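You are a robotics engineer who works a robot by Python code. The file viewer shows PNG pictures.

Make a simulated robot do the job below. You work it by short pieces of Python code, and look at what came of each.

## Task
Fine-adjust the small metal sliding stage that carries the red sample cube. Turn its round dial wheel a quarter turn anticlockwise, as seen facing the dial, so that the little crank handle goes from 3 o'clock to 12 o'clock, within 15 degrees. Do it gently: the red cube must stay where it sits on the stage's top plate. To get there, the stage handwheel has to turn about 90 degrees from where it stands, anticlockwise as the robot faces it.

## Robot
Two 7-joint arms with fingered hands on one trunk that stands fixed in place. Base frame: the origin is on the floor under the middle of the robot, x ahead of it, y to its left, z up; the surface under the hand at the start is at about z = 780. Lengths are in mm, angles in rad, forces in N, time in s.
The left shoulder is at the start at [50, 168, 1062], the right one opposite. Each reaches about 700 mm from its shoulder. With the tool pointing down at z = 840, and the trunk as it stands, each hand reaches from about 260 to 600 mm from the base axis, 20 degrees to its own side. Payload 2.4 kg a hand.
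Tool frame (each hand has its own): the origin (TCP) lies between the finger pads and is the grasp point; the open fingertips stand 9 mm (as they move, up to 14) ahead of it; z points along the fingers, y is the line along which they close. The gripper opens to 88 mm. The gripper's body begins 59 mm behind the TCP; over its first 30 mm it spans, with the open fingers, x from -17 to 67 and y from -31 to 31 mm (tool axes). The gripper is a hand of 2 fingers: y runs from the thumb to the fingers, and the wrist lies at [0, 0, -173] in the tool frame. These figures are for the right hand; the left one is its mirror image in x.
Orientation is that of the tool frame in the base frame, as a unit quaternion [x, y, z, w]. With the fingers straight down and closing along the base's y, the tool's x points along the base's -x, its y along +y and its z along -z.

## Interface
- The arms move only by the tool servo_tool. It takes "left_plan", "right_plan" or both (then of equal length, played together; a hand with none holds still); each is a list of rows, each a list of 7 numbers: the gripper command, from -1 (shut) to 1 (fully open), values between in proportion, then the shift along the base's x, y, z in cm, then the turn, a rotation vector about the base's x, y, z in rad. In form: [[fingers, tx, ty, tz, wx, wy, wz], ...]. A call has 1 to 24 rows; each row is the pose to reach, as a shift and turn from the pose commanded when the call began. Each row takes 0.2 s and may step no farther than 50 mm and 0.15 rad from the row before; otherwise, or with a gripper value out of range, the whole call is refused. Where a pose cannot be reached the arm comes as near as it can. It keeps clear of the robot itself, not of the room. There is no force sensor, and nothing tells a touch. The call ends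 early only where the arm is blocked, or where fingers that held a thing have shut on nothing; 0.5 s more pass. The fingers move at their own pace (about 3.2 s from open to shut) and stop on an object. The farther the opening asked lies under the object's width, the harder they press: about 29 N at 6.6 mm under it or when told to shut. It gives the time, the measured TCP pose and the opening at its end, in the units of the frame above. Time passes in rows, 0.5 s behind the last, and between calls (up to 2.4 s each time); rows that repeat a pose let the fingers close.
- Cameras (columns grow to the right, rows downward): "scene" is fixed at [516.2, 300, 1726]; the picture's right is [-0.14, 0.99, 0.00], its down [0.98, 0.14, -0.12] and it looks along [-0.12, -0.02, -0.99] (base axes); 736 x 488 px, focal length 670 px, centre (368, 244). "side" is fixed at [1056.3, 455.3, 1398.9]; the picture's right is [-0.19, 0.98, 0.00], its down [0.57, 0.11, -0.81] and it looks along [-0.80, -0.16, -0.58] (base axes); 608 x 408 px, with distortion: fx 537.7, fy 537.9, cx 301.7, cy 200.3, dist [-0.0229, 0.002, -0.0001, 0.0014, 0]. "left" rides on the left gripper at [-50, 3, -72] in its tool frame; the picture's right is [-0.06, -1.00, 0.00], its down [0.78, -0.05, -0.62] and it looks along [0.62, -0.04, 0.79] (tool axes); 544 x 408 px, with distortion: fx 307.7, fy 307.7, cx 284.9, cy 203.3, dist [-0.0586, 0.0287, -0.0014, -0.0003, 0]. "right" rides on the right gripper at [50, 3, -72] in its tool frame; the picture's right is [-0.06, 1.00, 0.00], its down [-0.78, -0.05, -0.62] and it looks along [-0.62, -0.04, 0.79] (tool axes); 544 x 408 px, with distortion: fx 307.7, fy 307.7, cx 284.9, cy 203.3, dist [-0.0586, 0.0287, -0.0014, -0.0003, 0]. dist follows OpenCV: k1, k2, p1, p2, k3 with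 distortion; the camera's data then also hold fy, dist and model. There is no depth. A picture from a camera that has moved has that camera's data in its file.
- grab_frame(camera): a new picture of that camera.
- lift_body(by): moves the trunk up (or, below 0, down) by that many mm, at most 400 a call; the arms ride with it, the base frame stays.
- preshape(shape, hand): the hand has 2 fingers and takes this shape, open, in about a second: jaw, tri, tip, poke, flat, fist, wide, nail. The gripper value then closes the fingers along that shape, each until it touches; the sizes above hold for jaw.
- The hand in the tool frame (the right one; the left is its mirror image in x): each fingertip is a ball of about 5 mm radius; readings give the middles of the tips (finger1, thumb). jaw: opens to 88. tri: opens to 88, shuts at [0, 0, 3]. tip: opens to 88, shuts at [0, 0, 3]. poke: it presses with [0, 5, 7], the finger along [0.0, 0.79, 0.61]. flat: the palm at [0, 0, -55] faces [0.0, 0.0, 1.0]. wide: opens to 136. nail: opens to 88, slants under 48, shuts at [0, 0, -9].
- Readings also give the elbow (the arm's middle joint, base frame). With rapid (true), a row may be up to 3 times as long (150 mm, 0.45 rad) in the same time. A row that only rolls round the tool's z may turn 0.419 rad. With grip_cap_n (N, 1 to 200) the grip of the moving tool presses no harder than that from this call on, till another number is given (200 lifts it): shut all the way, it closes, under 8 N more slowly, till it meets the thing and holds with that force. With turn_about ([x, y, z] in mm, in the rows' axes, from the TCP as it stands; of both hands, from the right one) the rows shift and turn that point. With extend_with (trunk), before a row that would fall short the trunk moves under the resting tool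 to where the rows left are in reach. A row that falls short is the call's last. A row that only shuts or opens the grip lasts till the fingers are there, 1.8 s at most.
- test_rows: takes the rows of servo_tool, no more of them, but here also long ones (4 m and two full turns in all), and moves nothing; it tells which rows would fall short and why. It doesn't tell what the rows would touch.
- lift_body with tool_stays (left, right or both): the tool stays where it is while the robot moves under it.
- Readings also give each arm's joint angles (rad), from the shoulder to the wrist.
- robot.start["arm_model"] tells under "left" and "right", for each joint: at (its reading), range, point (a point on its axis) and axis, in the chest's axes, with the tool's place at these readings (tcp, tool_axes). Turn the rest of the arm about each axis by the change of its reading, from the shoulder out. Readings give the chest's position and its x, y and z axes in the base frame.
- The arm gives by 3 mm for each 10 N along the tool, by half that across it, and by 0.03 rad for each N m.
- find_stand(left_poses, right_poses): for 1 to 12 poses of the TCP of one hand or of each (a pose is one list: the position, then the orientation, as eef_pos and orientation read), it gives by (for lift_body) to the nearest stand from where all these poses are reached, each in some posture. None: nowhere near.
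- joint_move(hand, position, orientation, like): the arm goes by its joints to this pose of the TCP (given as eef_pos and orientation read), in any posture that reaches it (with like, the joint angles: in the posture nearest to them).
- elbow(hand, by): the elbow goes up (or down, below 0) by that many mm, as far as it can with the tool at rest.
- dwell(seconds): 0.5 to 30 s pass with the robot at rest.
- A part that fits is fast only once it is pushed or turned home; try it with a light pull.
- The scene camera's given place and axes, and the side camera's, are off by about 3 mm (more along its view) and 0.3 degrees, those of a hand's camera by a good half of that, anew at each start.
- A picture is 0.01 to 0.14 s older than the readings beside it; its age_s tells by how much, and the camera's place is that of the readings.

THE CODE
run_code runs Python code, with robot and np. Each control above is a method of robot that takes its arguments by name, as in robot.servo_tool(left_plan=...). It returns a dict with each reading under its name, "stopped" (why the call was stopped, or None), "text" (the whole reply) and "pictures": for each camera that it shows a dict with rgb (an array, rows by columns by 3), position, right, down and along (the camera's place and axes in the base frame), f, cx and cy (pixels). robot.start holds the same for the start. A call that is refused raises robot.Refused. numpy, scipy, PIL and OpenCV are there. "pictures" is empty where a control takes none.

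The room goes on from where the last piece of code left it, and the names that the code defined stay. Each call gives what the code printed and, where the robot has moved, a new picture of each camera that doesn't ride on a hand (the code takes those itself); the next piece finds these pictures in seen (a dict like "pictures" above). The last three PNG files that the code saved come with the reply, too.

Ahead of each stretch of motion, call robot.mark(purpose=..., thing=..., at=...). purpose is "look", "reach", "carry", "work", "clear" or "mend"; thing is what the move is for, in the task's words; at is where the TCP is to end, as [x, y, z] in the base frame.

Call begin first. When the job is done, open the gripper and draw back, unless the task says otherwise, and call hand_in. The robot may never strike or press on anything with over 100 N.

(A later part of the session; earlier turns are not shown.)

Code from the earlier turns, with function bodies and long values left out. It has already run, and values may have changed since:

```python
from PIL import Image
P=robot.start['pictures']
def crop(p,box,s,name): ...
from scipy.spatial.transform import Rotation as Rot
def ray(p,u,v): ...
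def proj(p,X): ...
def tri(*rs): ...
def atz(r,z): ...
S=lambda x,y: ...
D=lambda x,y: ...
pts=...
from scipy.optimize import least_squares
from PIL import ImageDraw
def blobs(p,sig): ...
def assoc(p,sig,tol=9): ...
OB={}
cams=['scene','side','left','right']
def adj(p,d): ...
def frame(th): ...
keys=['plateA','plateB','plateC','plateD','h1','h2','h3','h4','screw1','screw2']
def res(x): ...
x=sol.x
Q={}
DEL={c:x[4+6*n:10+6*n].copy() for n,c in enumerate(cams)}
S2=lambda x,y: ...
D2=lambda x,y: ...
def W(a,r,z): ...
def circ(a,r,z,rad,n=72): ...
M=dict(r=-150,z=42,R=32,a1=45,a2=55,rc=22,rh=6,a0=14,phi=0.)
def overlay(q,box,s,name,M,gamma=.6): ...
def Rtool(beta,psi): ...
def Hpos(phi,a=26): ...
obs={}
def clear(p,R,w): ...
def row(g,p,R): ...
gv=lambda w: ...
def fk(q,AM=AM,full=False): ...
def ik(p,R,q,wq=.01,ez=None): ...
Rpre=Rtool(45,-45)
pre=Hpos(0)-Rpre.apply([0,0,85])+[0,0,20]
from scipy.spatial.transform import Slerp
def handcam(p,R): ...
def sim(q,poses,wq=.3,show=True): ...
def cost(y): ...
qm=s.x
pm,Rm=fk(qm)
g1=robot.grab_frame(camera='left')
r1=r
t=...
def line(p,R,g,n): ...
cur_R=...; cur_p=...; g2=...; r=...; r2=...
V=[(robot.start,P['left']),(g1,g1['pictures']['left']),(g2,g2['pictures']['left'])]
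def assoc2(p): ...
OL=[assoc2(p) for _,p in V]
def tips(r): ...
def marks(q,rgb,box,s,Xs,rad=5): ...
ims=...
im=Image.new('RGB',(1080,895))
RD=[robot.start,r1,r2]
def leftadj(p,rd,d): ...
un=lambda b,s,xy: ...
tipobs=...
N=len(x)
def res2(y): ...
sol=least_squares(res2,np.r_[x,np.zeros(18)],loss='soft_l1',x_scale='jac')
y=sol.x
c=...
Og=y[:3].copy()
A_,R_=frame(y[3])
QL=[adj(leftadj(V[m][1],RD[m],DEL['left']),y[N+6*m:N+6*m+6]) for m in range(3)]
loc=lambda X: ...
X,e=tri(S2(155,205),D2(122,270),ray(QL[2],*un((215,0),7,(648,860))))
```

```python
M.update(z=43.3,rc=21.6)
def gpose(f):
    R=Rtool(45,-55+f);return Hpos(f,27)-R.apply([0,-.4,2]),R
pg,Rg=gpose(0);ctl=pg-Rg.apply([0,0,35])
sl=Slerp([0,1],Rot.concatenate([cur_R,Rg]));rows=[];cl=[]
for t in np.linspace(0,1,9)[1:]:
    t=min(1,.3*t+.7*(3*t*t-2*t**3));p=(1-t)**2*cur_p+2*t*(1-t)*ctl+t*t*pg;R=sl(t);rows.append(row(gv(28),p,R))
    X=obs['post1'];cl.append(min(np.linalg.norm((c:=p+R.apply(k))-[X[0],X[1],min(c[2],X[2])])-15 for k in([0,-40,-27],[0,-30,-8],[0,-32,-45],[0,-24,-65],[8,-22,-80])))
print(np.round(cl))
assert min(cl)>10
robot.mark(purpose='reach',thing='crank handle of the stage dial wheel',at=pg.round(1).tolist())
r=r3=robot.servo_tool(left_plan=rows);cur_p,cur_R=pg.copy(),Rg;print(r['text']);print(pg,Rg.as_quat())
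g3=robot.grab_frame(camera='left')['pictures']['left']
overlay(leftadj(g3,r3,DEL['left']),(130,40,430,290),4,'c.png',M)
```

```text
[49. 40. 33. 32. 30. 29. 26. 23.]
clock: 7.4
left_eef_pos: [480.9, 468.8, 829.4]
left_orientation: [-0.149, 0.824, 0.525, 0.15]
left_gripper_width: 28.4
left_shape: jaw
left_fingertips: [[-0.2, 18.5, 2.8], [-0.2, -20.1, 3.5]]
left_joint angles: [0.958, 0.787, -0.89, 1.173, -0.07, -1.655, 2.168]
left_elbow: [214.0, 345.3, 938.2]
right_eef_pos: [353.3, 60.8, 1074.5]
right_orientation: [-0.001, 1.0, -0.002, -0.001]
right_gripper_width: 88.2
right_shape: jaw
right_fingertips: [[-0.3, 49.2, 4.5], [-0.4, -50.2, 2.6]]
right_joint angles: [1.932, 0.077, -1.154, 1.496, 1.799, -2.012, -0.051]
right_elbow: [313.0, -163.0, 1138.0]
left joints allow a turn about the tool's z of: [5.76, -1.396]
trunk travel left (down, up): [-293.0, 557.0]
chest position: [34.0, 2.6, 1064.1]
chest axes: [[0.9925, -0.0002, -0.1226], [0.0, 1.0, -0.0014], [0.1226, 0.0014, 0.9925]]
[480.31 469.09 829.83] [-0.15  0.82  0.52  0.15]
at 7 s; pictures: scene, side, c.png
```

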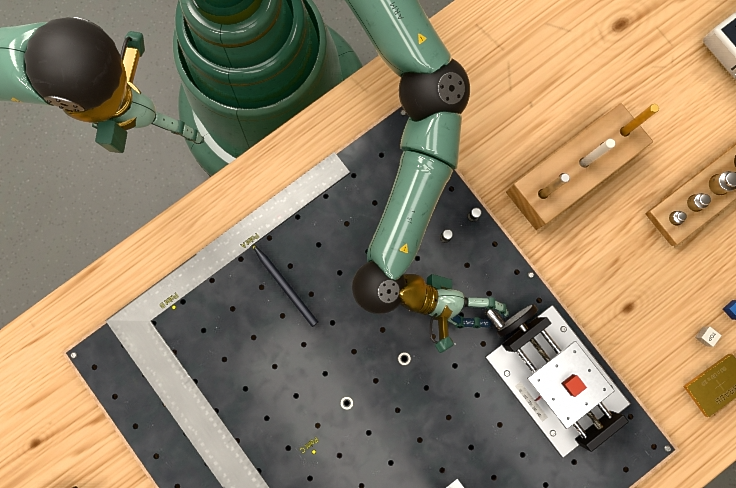

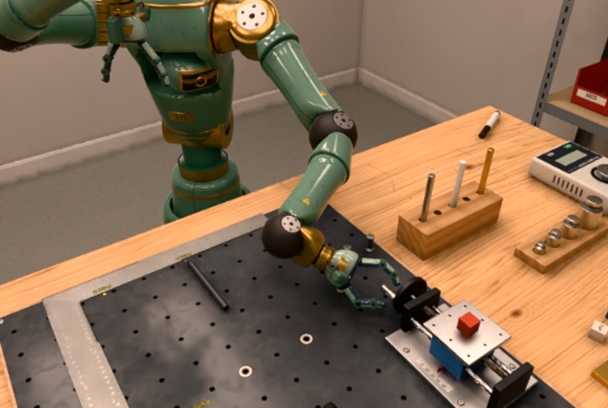

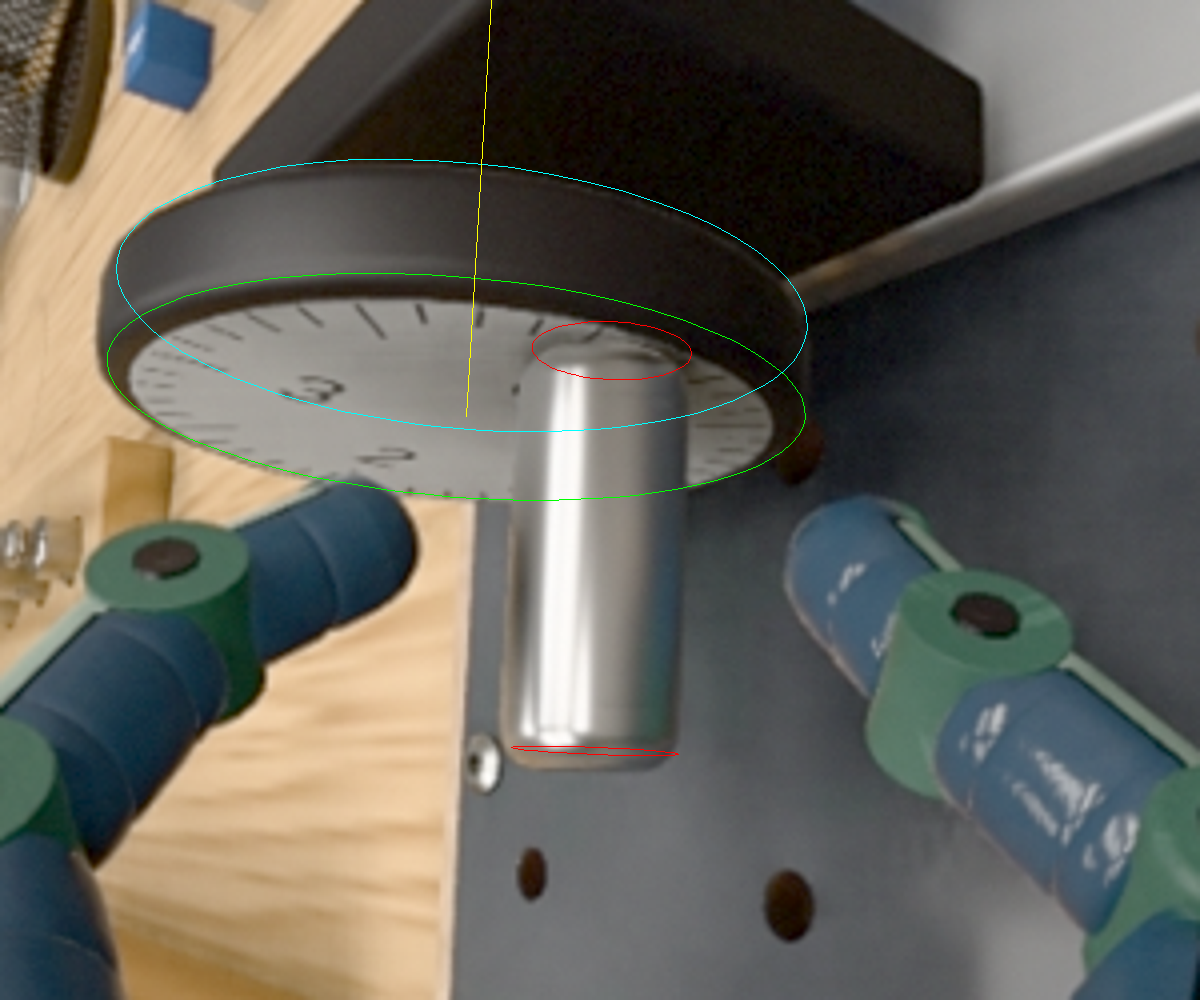

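```python
r=r4=robot.servo_tool(left_plan=[row(-1,cur_p,cur_R)],grip_cap_n=12);print(r['text'])
g4=robot.grab_frame(camera='left')['pictures']['left']
overlay(leftadj(g4,r4,DEL['left']),(130,40,430,290),4,'c.png',M)
print(robot.test_rows(left_plan=[row(-1,*gpose(f)) for f in range(5,96,5)])['text'])
s=robot.grab_frame(camera='side')['pictures']['side'];overlay(adj(s,DEL['side']),(340,245,450,335),10,'b.png',None)
```

```text
clock: 9.4
left_eef_pos: [480.8, 469.1, 829.1]
left_orientation: [-0.15, 0.824, 0.525, 0.15]
left_gripper_width: 8.8
left_shape: jaw
left_fingertips: [[0.0, 10.3, 3.6], [0.4, -7.2, 2.9]]
left_joint angles: [0.956, 0.787, -0.888, 1.175, -0.07, -1.656, 2.169]
left_elbow: [214.0, 345.3, 938.2]
right_eef_pos: [353.4, 61.0, 1074.5]
right_orientation: [-0.001, 1.0, -0.002, -0.001]
right_gripper_width: 88.2
right_shape: jaw
right_fingertips: [[-0.3, 49.2, 4.5], [-0.4, -50.2, 2.6]]
right_joint angles: [1.932, 0.077, -1.154, 1.497, 1.799, -2.012, -0.049]
right_elbow: [308.4, -161.9, 1139.5]
left joints allow a turn about the tool's z of: [5.585, -1.396]
trunk travel left (down, up): [-293.0, 557.0]
chest position: [34.2, 2.9, 1064.1]
chest axes: [[0.9924, -0.0002, -0.1228], [0.0, 1.0, -0.0017], [0.1228, 0.0017, 0.9924]]
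every row is in reach
left fingertips at the last pose, as now bent (base frame): [[459.0, 493.0, 843.0], [469.0, 483.0, 855.0]]
at 9 s; pictures: scene, side, c.png, b.png
```

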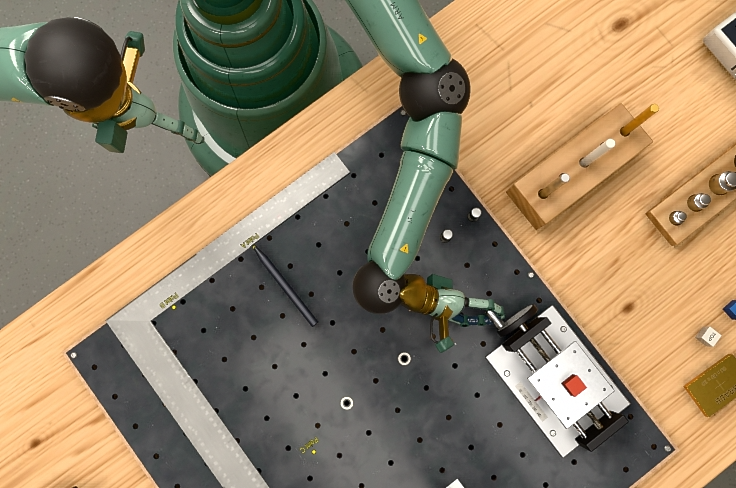

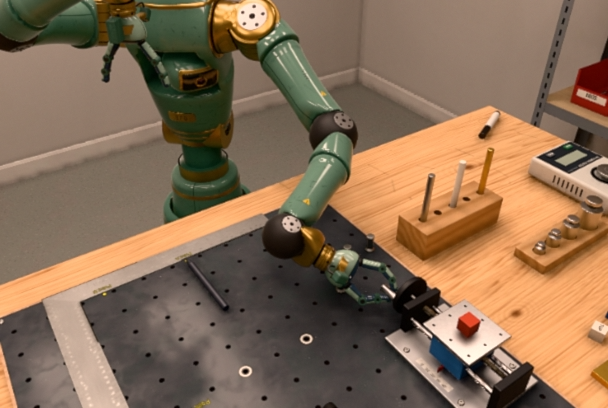

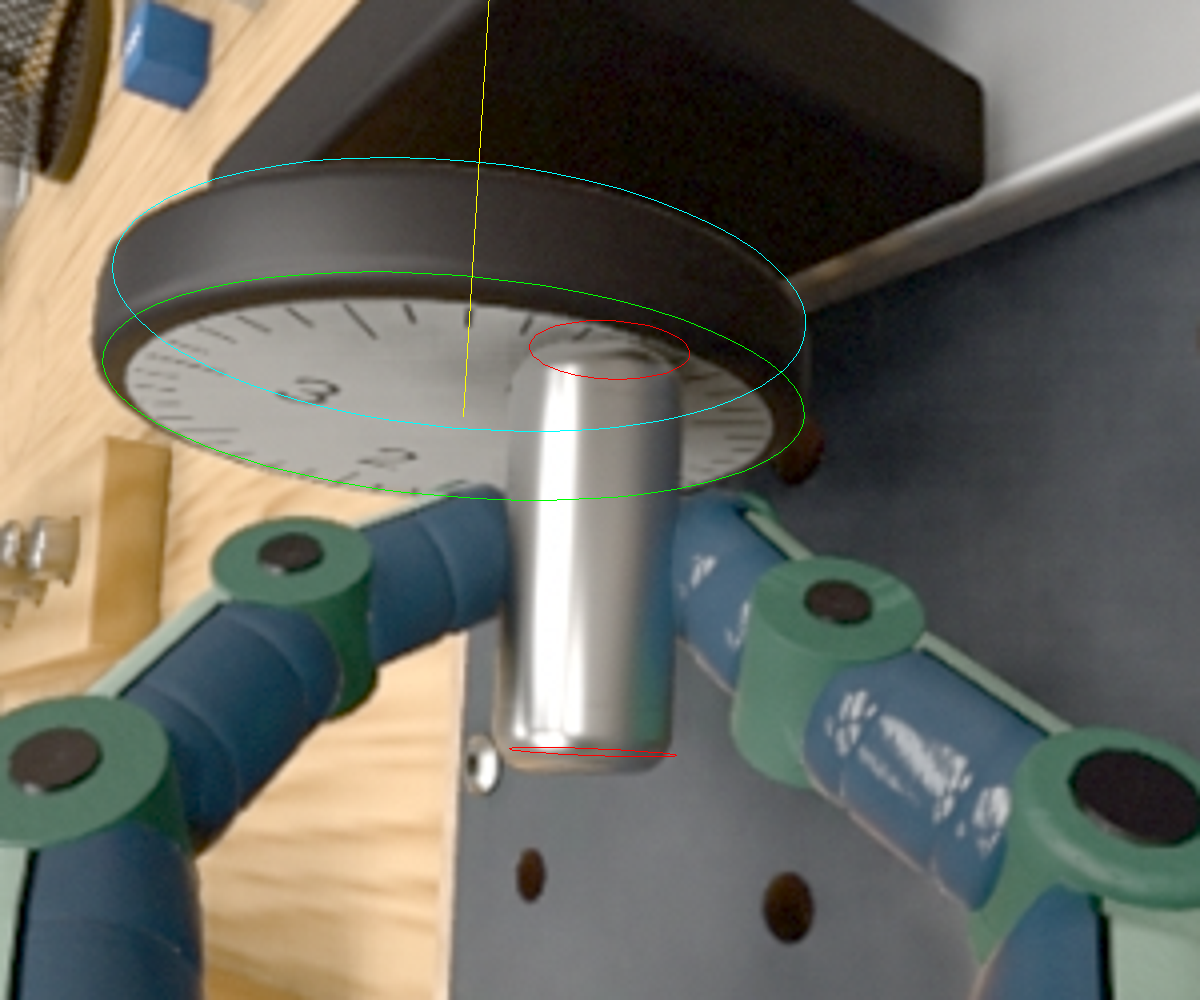

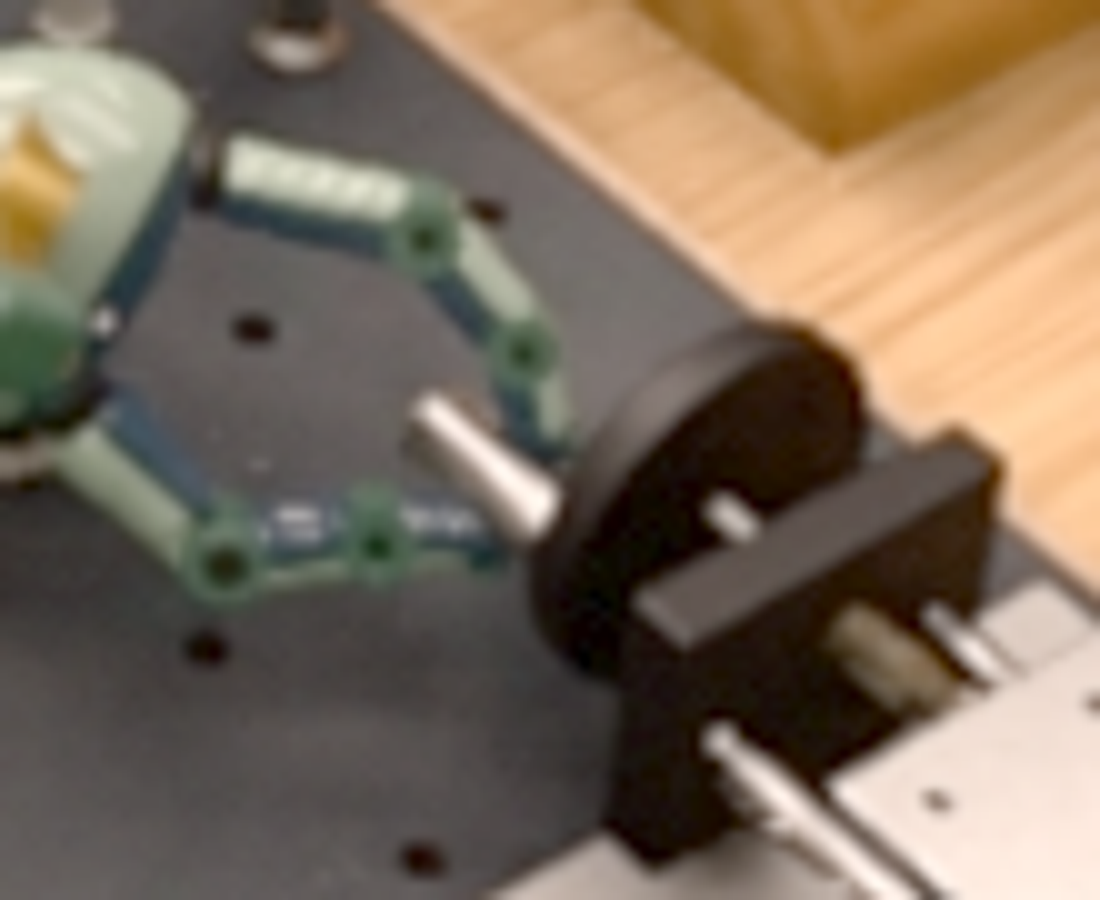

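```python
pe,Re=gpose(90)
robot.mark(purpose='work',thing='stage dial wheel, a quarter turn anticlockwise by its crank handle',at=pe.round(1).tolist())
ts=np.linspace(0,1,23)[1:];fs=90*(.45*ts+.55*(3*ts**2-2*ts**3))
r=r5=robot.servo_tool(left_plan=[row(-1,*gpose(f)) for f in fs]);print(r['text']);print(pe,Re.as_quat())
cur_p,cur_R=pe.copy(),Re
M['phi']=np.pi/2
g5=robot.grab_frame(camera='left')['pictures']['left']
overlay(leftadj(g5,r5,DEL['left']),(130,40,430,290),4,'c.png',M)
s=robot.grab_frame(camera='side')['pictures']['side'];overlay(adj(s,DEL['side']),(360,235,490,345),8,'b.png',M)
s=robot.grab_frame(camera='scene')['pictures']['scene'];overlay(adj(s,DEL['scene']),(478,275,598,405),8,'a.png',M)
```

```text
clock: 14.1
left_eef_pos: [464.5, 485.2, 851.6]
left_orientation: [-0.445, 0.77, -0.118, 0.442]
left_gripper_width: 7.8
left_shape: jaw
left_fingertips: [[-0.1, 9.2, 2.5], [0.4, -7.2, 2.9]]
left_joint angles: [0.12, 1.082, 0.133, 1.574, 0.834, -0.759, 2.651]
left_elbow: [79.4, 407.3, 937.2]
right_eef_pos: [353.2, 60.9, 1074.5]
right_orientation: [-0.001, 1.0, -0.002, -0.001]
right_gripper_width: 88.2
right_shape: jaw
right_fingertips: [[-0.3, 49.2, 4.5], [-0.4, -50.2, 2.6]]
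right_joint angles: [1.934, 0.075, -1.154, 1.492, 1.799, -2.014, -0.052]
right_elbow: [311.3, -164.0, 1137.0]
left joints allow a turn about the tool's z of: [6.283, -3.142]
trunk travel left (down, up): [-293.0, 557.0]
chest position: [33.3, 2.2, 1063.0]
chest axes: [[0.9925, -0.0003, -0.1225], [0.0001, 1.0, -0.0016], [0.1225, 0.0016, 0.9925]]
[463.58 485.83 851.22] [-0.44  0.77 -0.12  0.44]
at 14 s; pictures: scene, side, c.png, b.png, a.png
```

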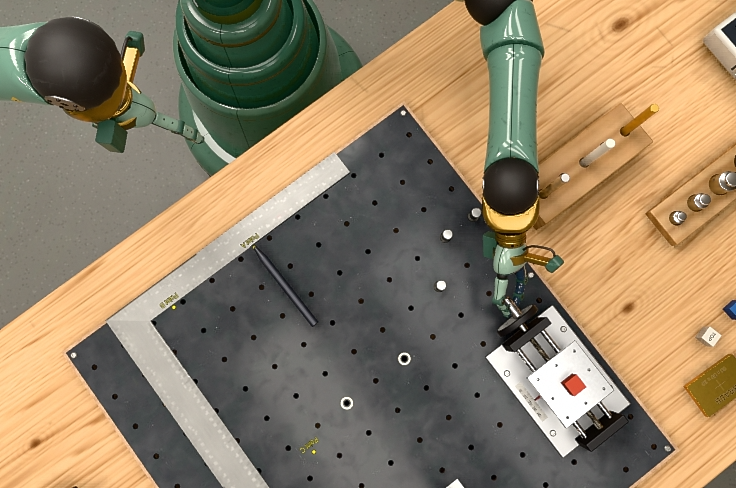

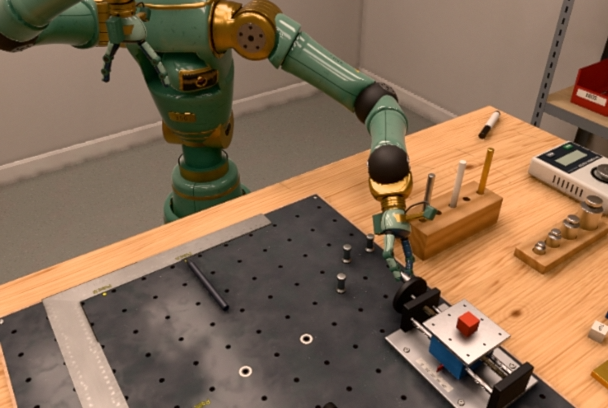

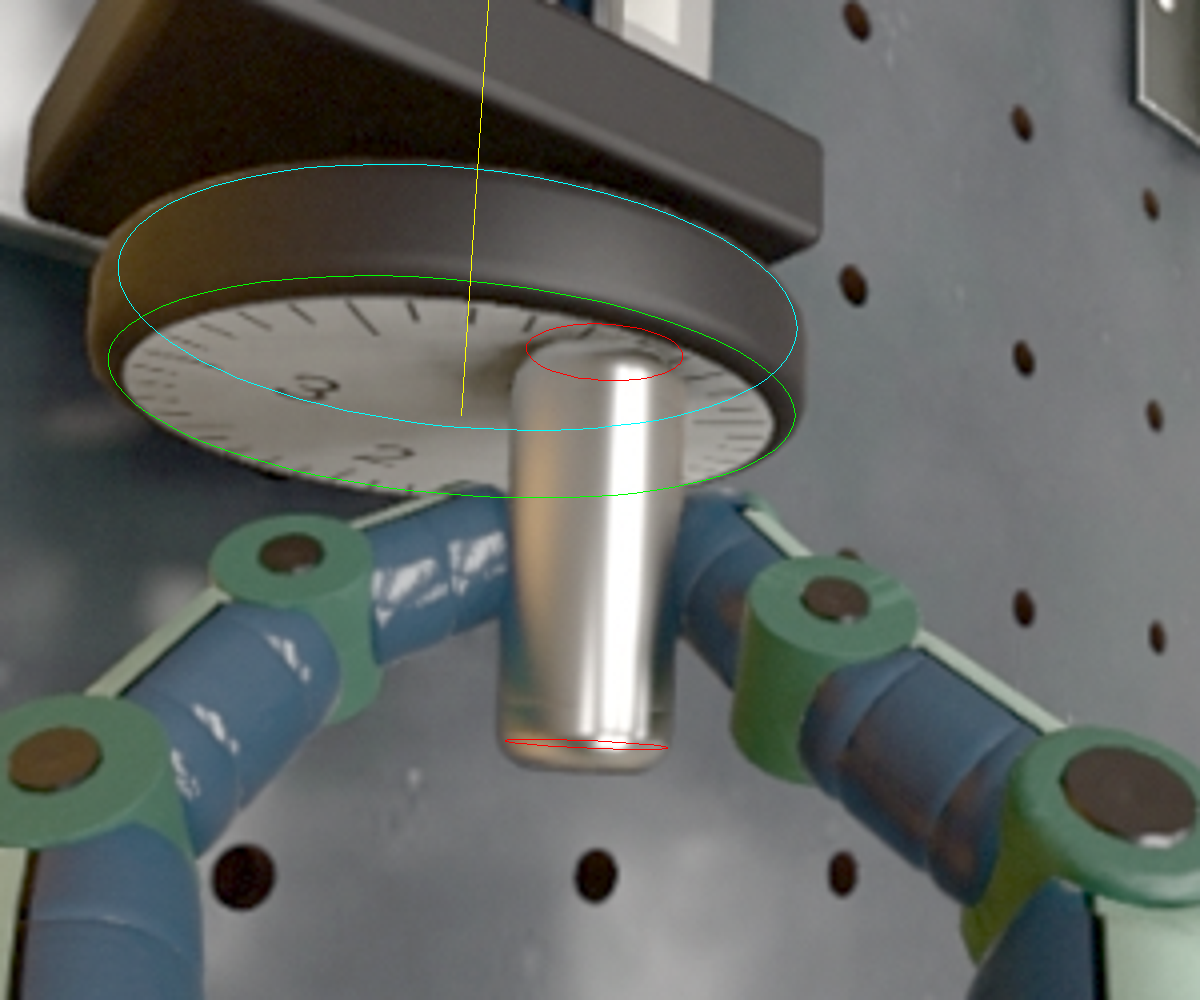

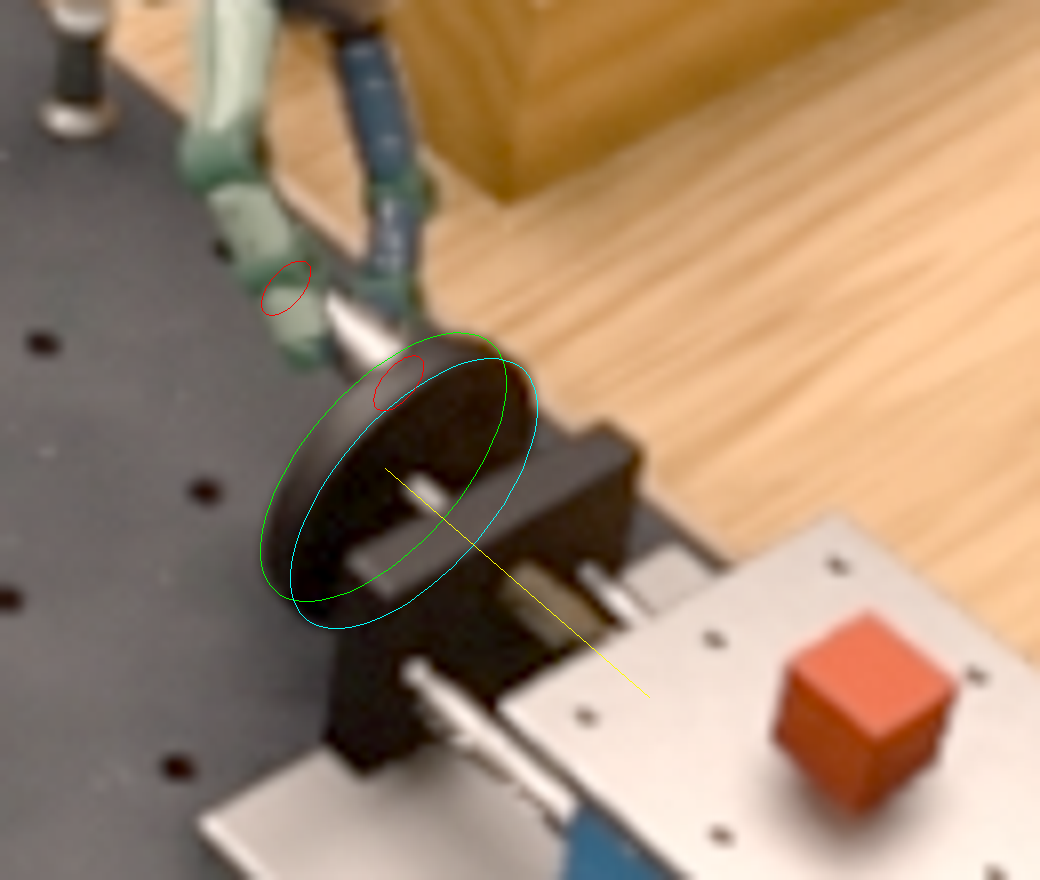

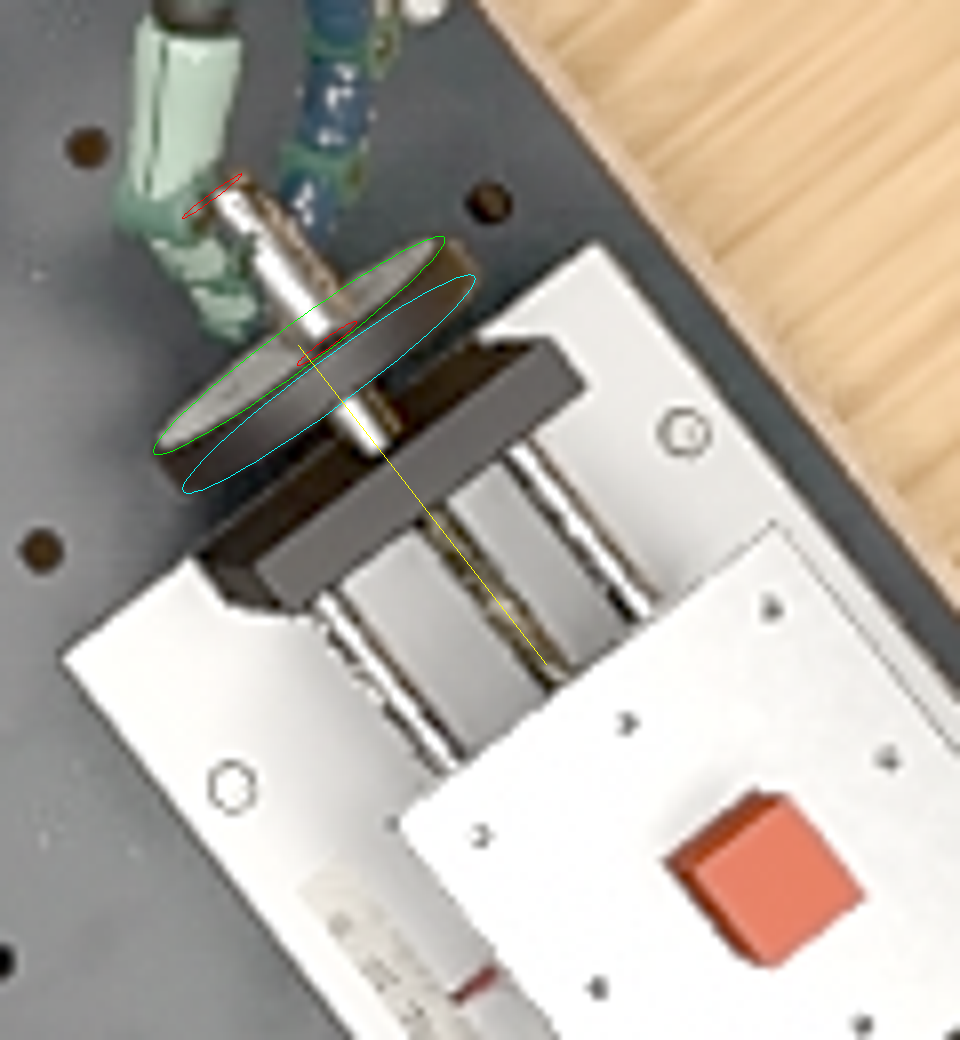

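```python
pb=cur_p-cur_R.apply([0,0,85])+[0,0,15]
ts=np.linspace(0,1,8)[1:];ts=.4*ts+.6*(3*ts**2-2*ts**3)
rows=[row(gv(34),cur_p,cur_R)]+[row(gv(34) if n<1 else 1,cur_p+(pb-cur_p)*t,cur_R) for n,t in enumerate(ts)]
t=robot.test_rows(left_plan=rows)['text'];print(t,[min(clear(cur_p+(pb-cur_p)*u,cur_R,88).values()) for u in ts])
if 'every row is in reach' in t:
    robot.mark(purpose='clear',thing='crank handle of the stage dial wheel',at=pb.round(1).tolist())
    r=r6=robot.servo_tool(left_plan=rows);cur_p=pb.copy();print(r['text'])
    g6=robot.grab_frame(camera='left')['pictures']['left']
    overlay(leftadj(g6,r6,DEL['left']),(190,0,370,150),6,'c.png',M)
    s1=robot.grab_frame(camera='side')['pictures']['side'];overlay(adj(s1,DEL['side']),(365,255,555,408),6,'b.png',M)
    s2=robot.grab_frame(camera='scene')['pictures']['scene'];overlay(adj(s2,DEL['scene']),(470,280,640,470),6,'a.png',M,gamma=1)
```

```text
every row is in reach
left fingertips at the last pose, as now bent (base frame): [[394.0, 474.0, 909.0], [404.0, 464.0, 918.0]] [32, 37, 40, 45, 43, 44, 44]
clock: 17.1
left_eef_pos: [397.1, 466.9, 915.4]
left_orientation: [-0.445, 0.77, -0.116, 0.442]
left_gripper_width: 86.2
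left_shape: jaw
left_fingertips: [[-0.3, 49.2, 3.1], [0.0, -50.1, 2.6]]
left_joint angles: [-0.239, 0.997, 0.674, 1.958, 0.881, -1.052, 2.637]
left_elbow: [22.6, 406.2, 929.4]
right_eef_pos: [353.3, 60.9, 1074.4]
right_orientation: [-0.001, 1.0, -0.002, -0.001]
right_gripper_width: 88.2
right_shape: jaw
right_fingertips: [[-0.3, 49.2, 4.5], [-0.4, -50.2, 2.6]]
right_joint angles: [1.93, 0.077, -1.155, 1.492, 1.798, -2.012, -0.054]
right_elbow: [310.6, -165.6, 1135.9]
left joints allow a turn about the tool's z of: [5.934, -3.84]
trunk travel left (down, up): [-293.0, 557.0]
chest position: [33.1, 2.1, 1064.1]
chest axes: [[0.9926, -0.0002, -0.1218], [0.0, 1.0, -0.0018], [0.1218, 0.0018, 0.9926]]
at 17 s; pictures: scene, side, c.png, b.png, a.png
```

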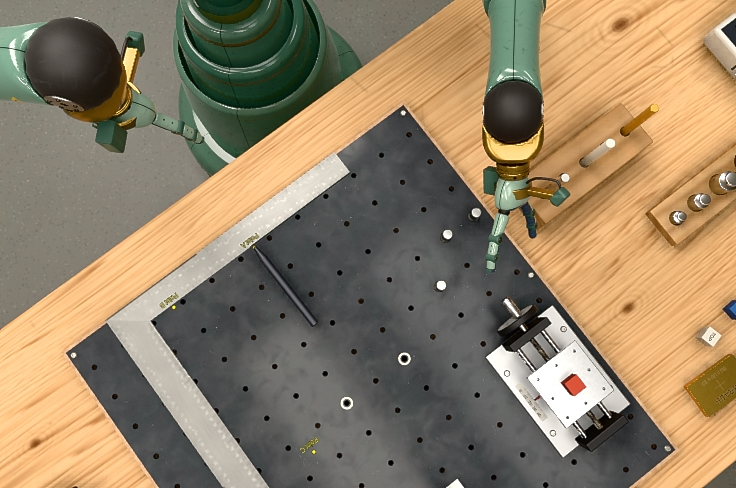

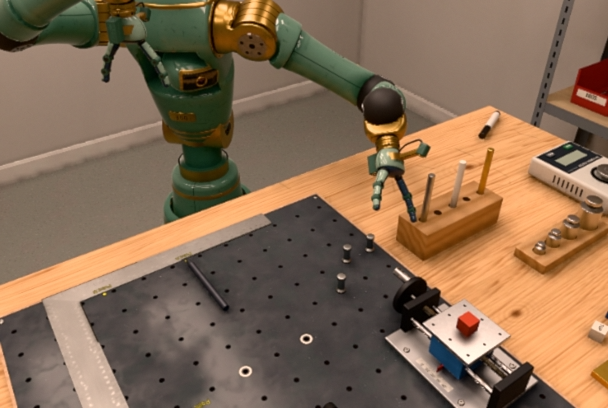

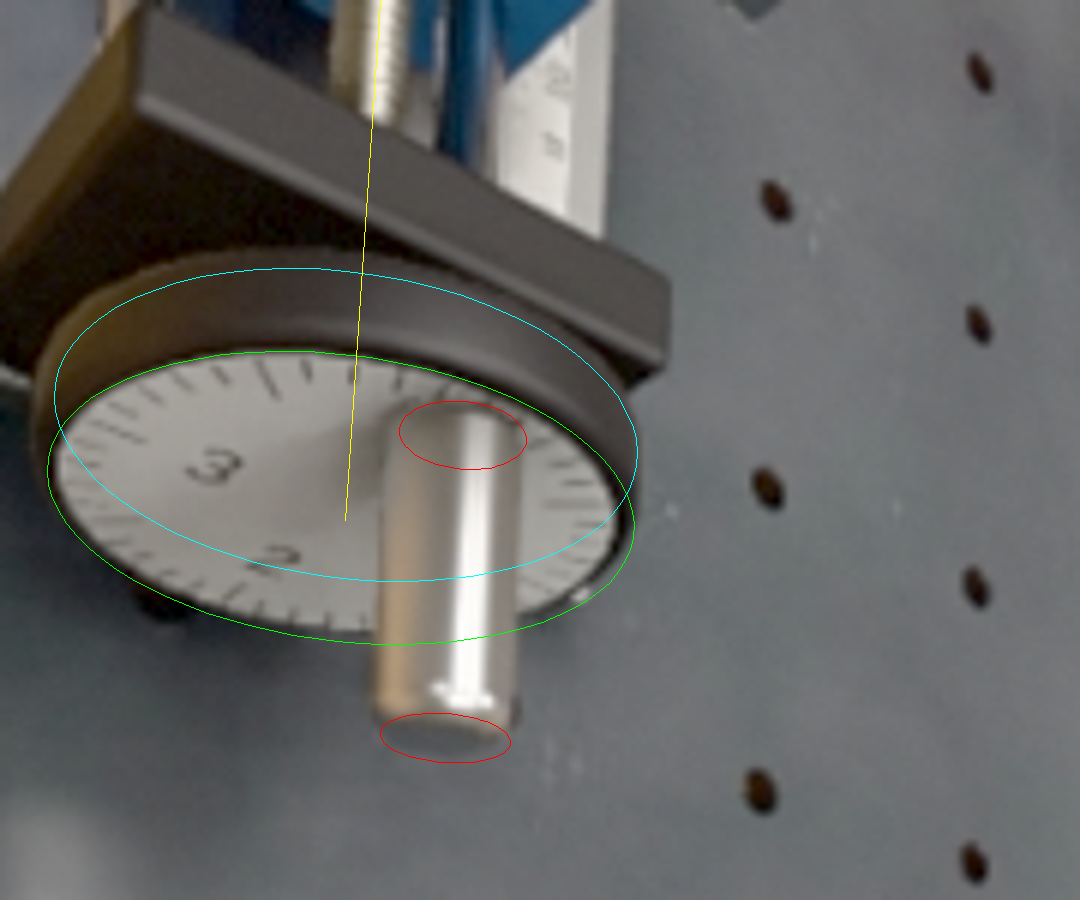

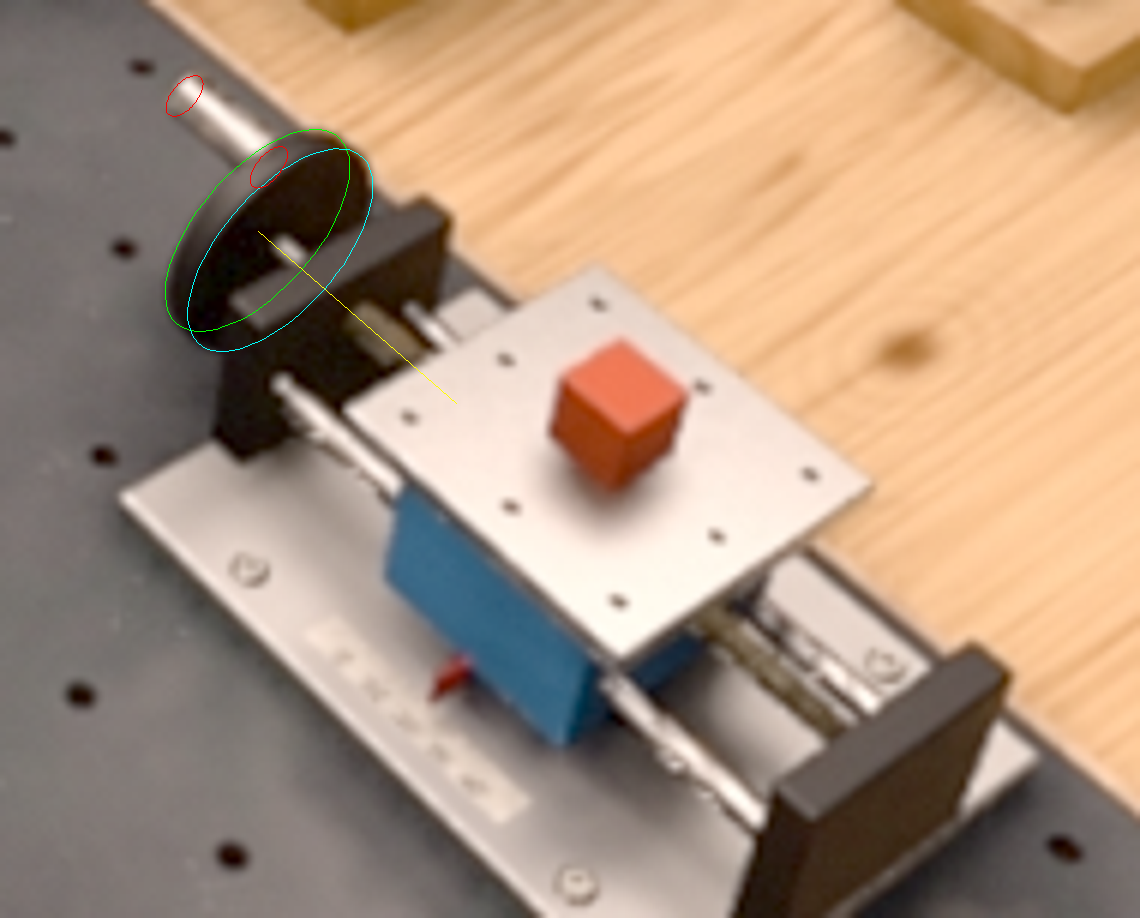

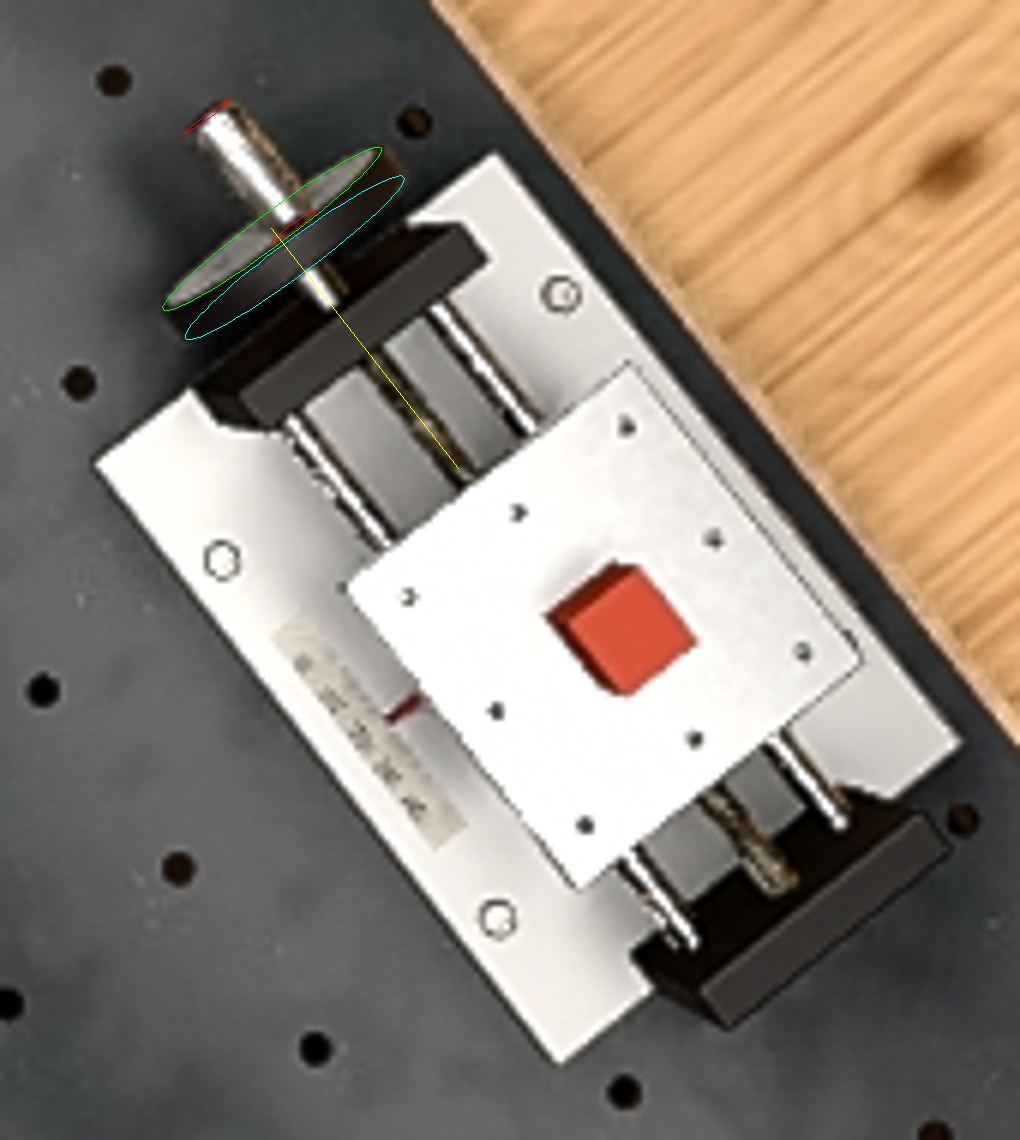

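Request:
hand_in()

```text
Handed in.
```

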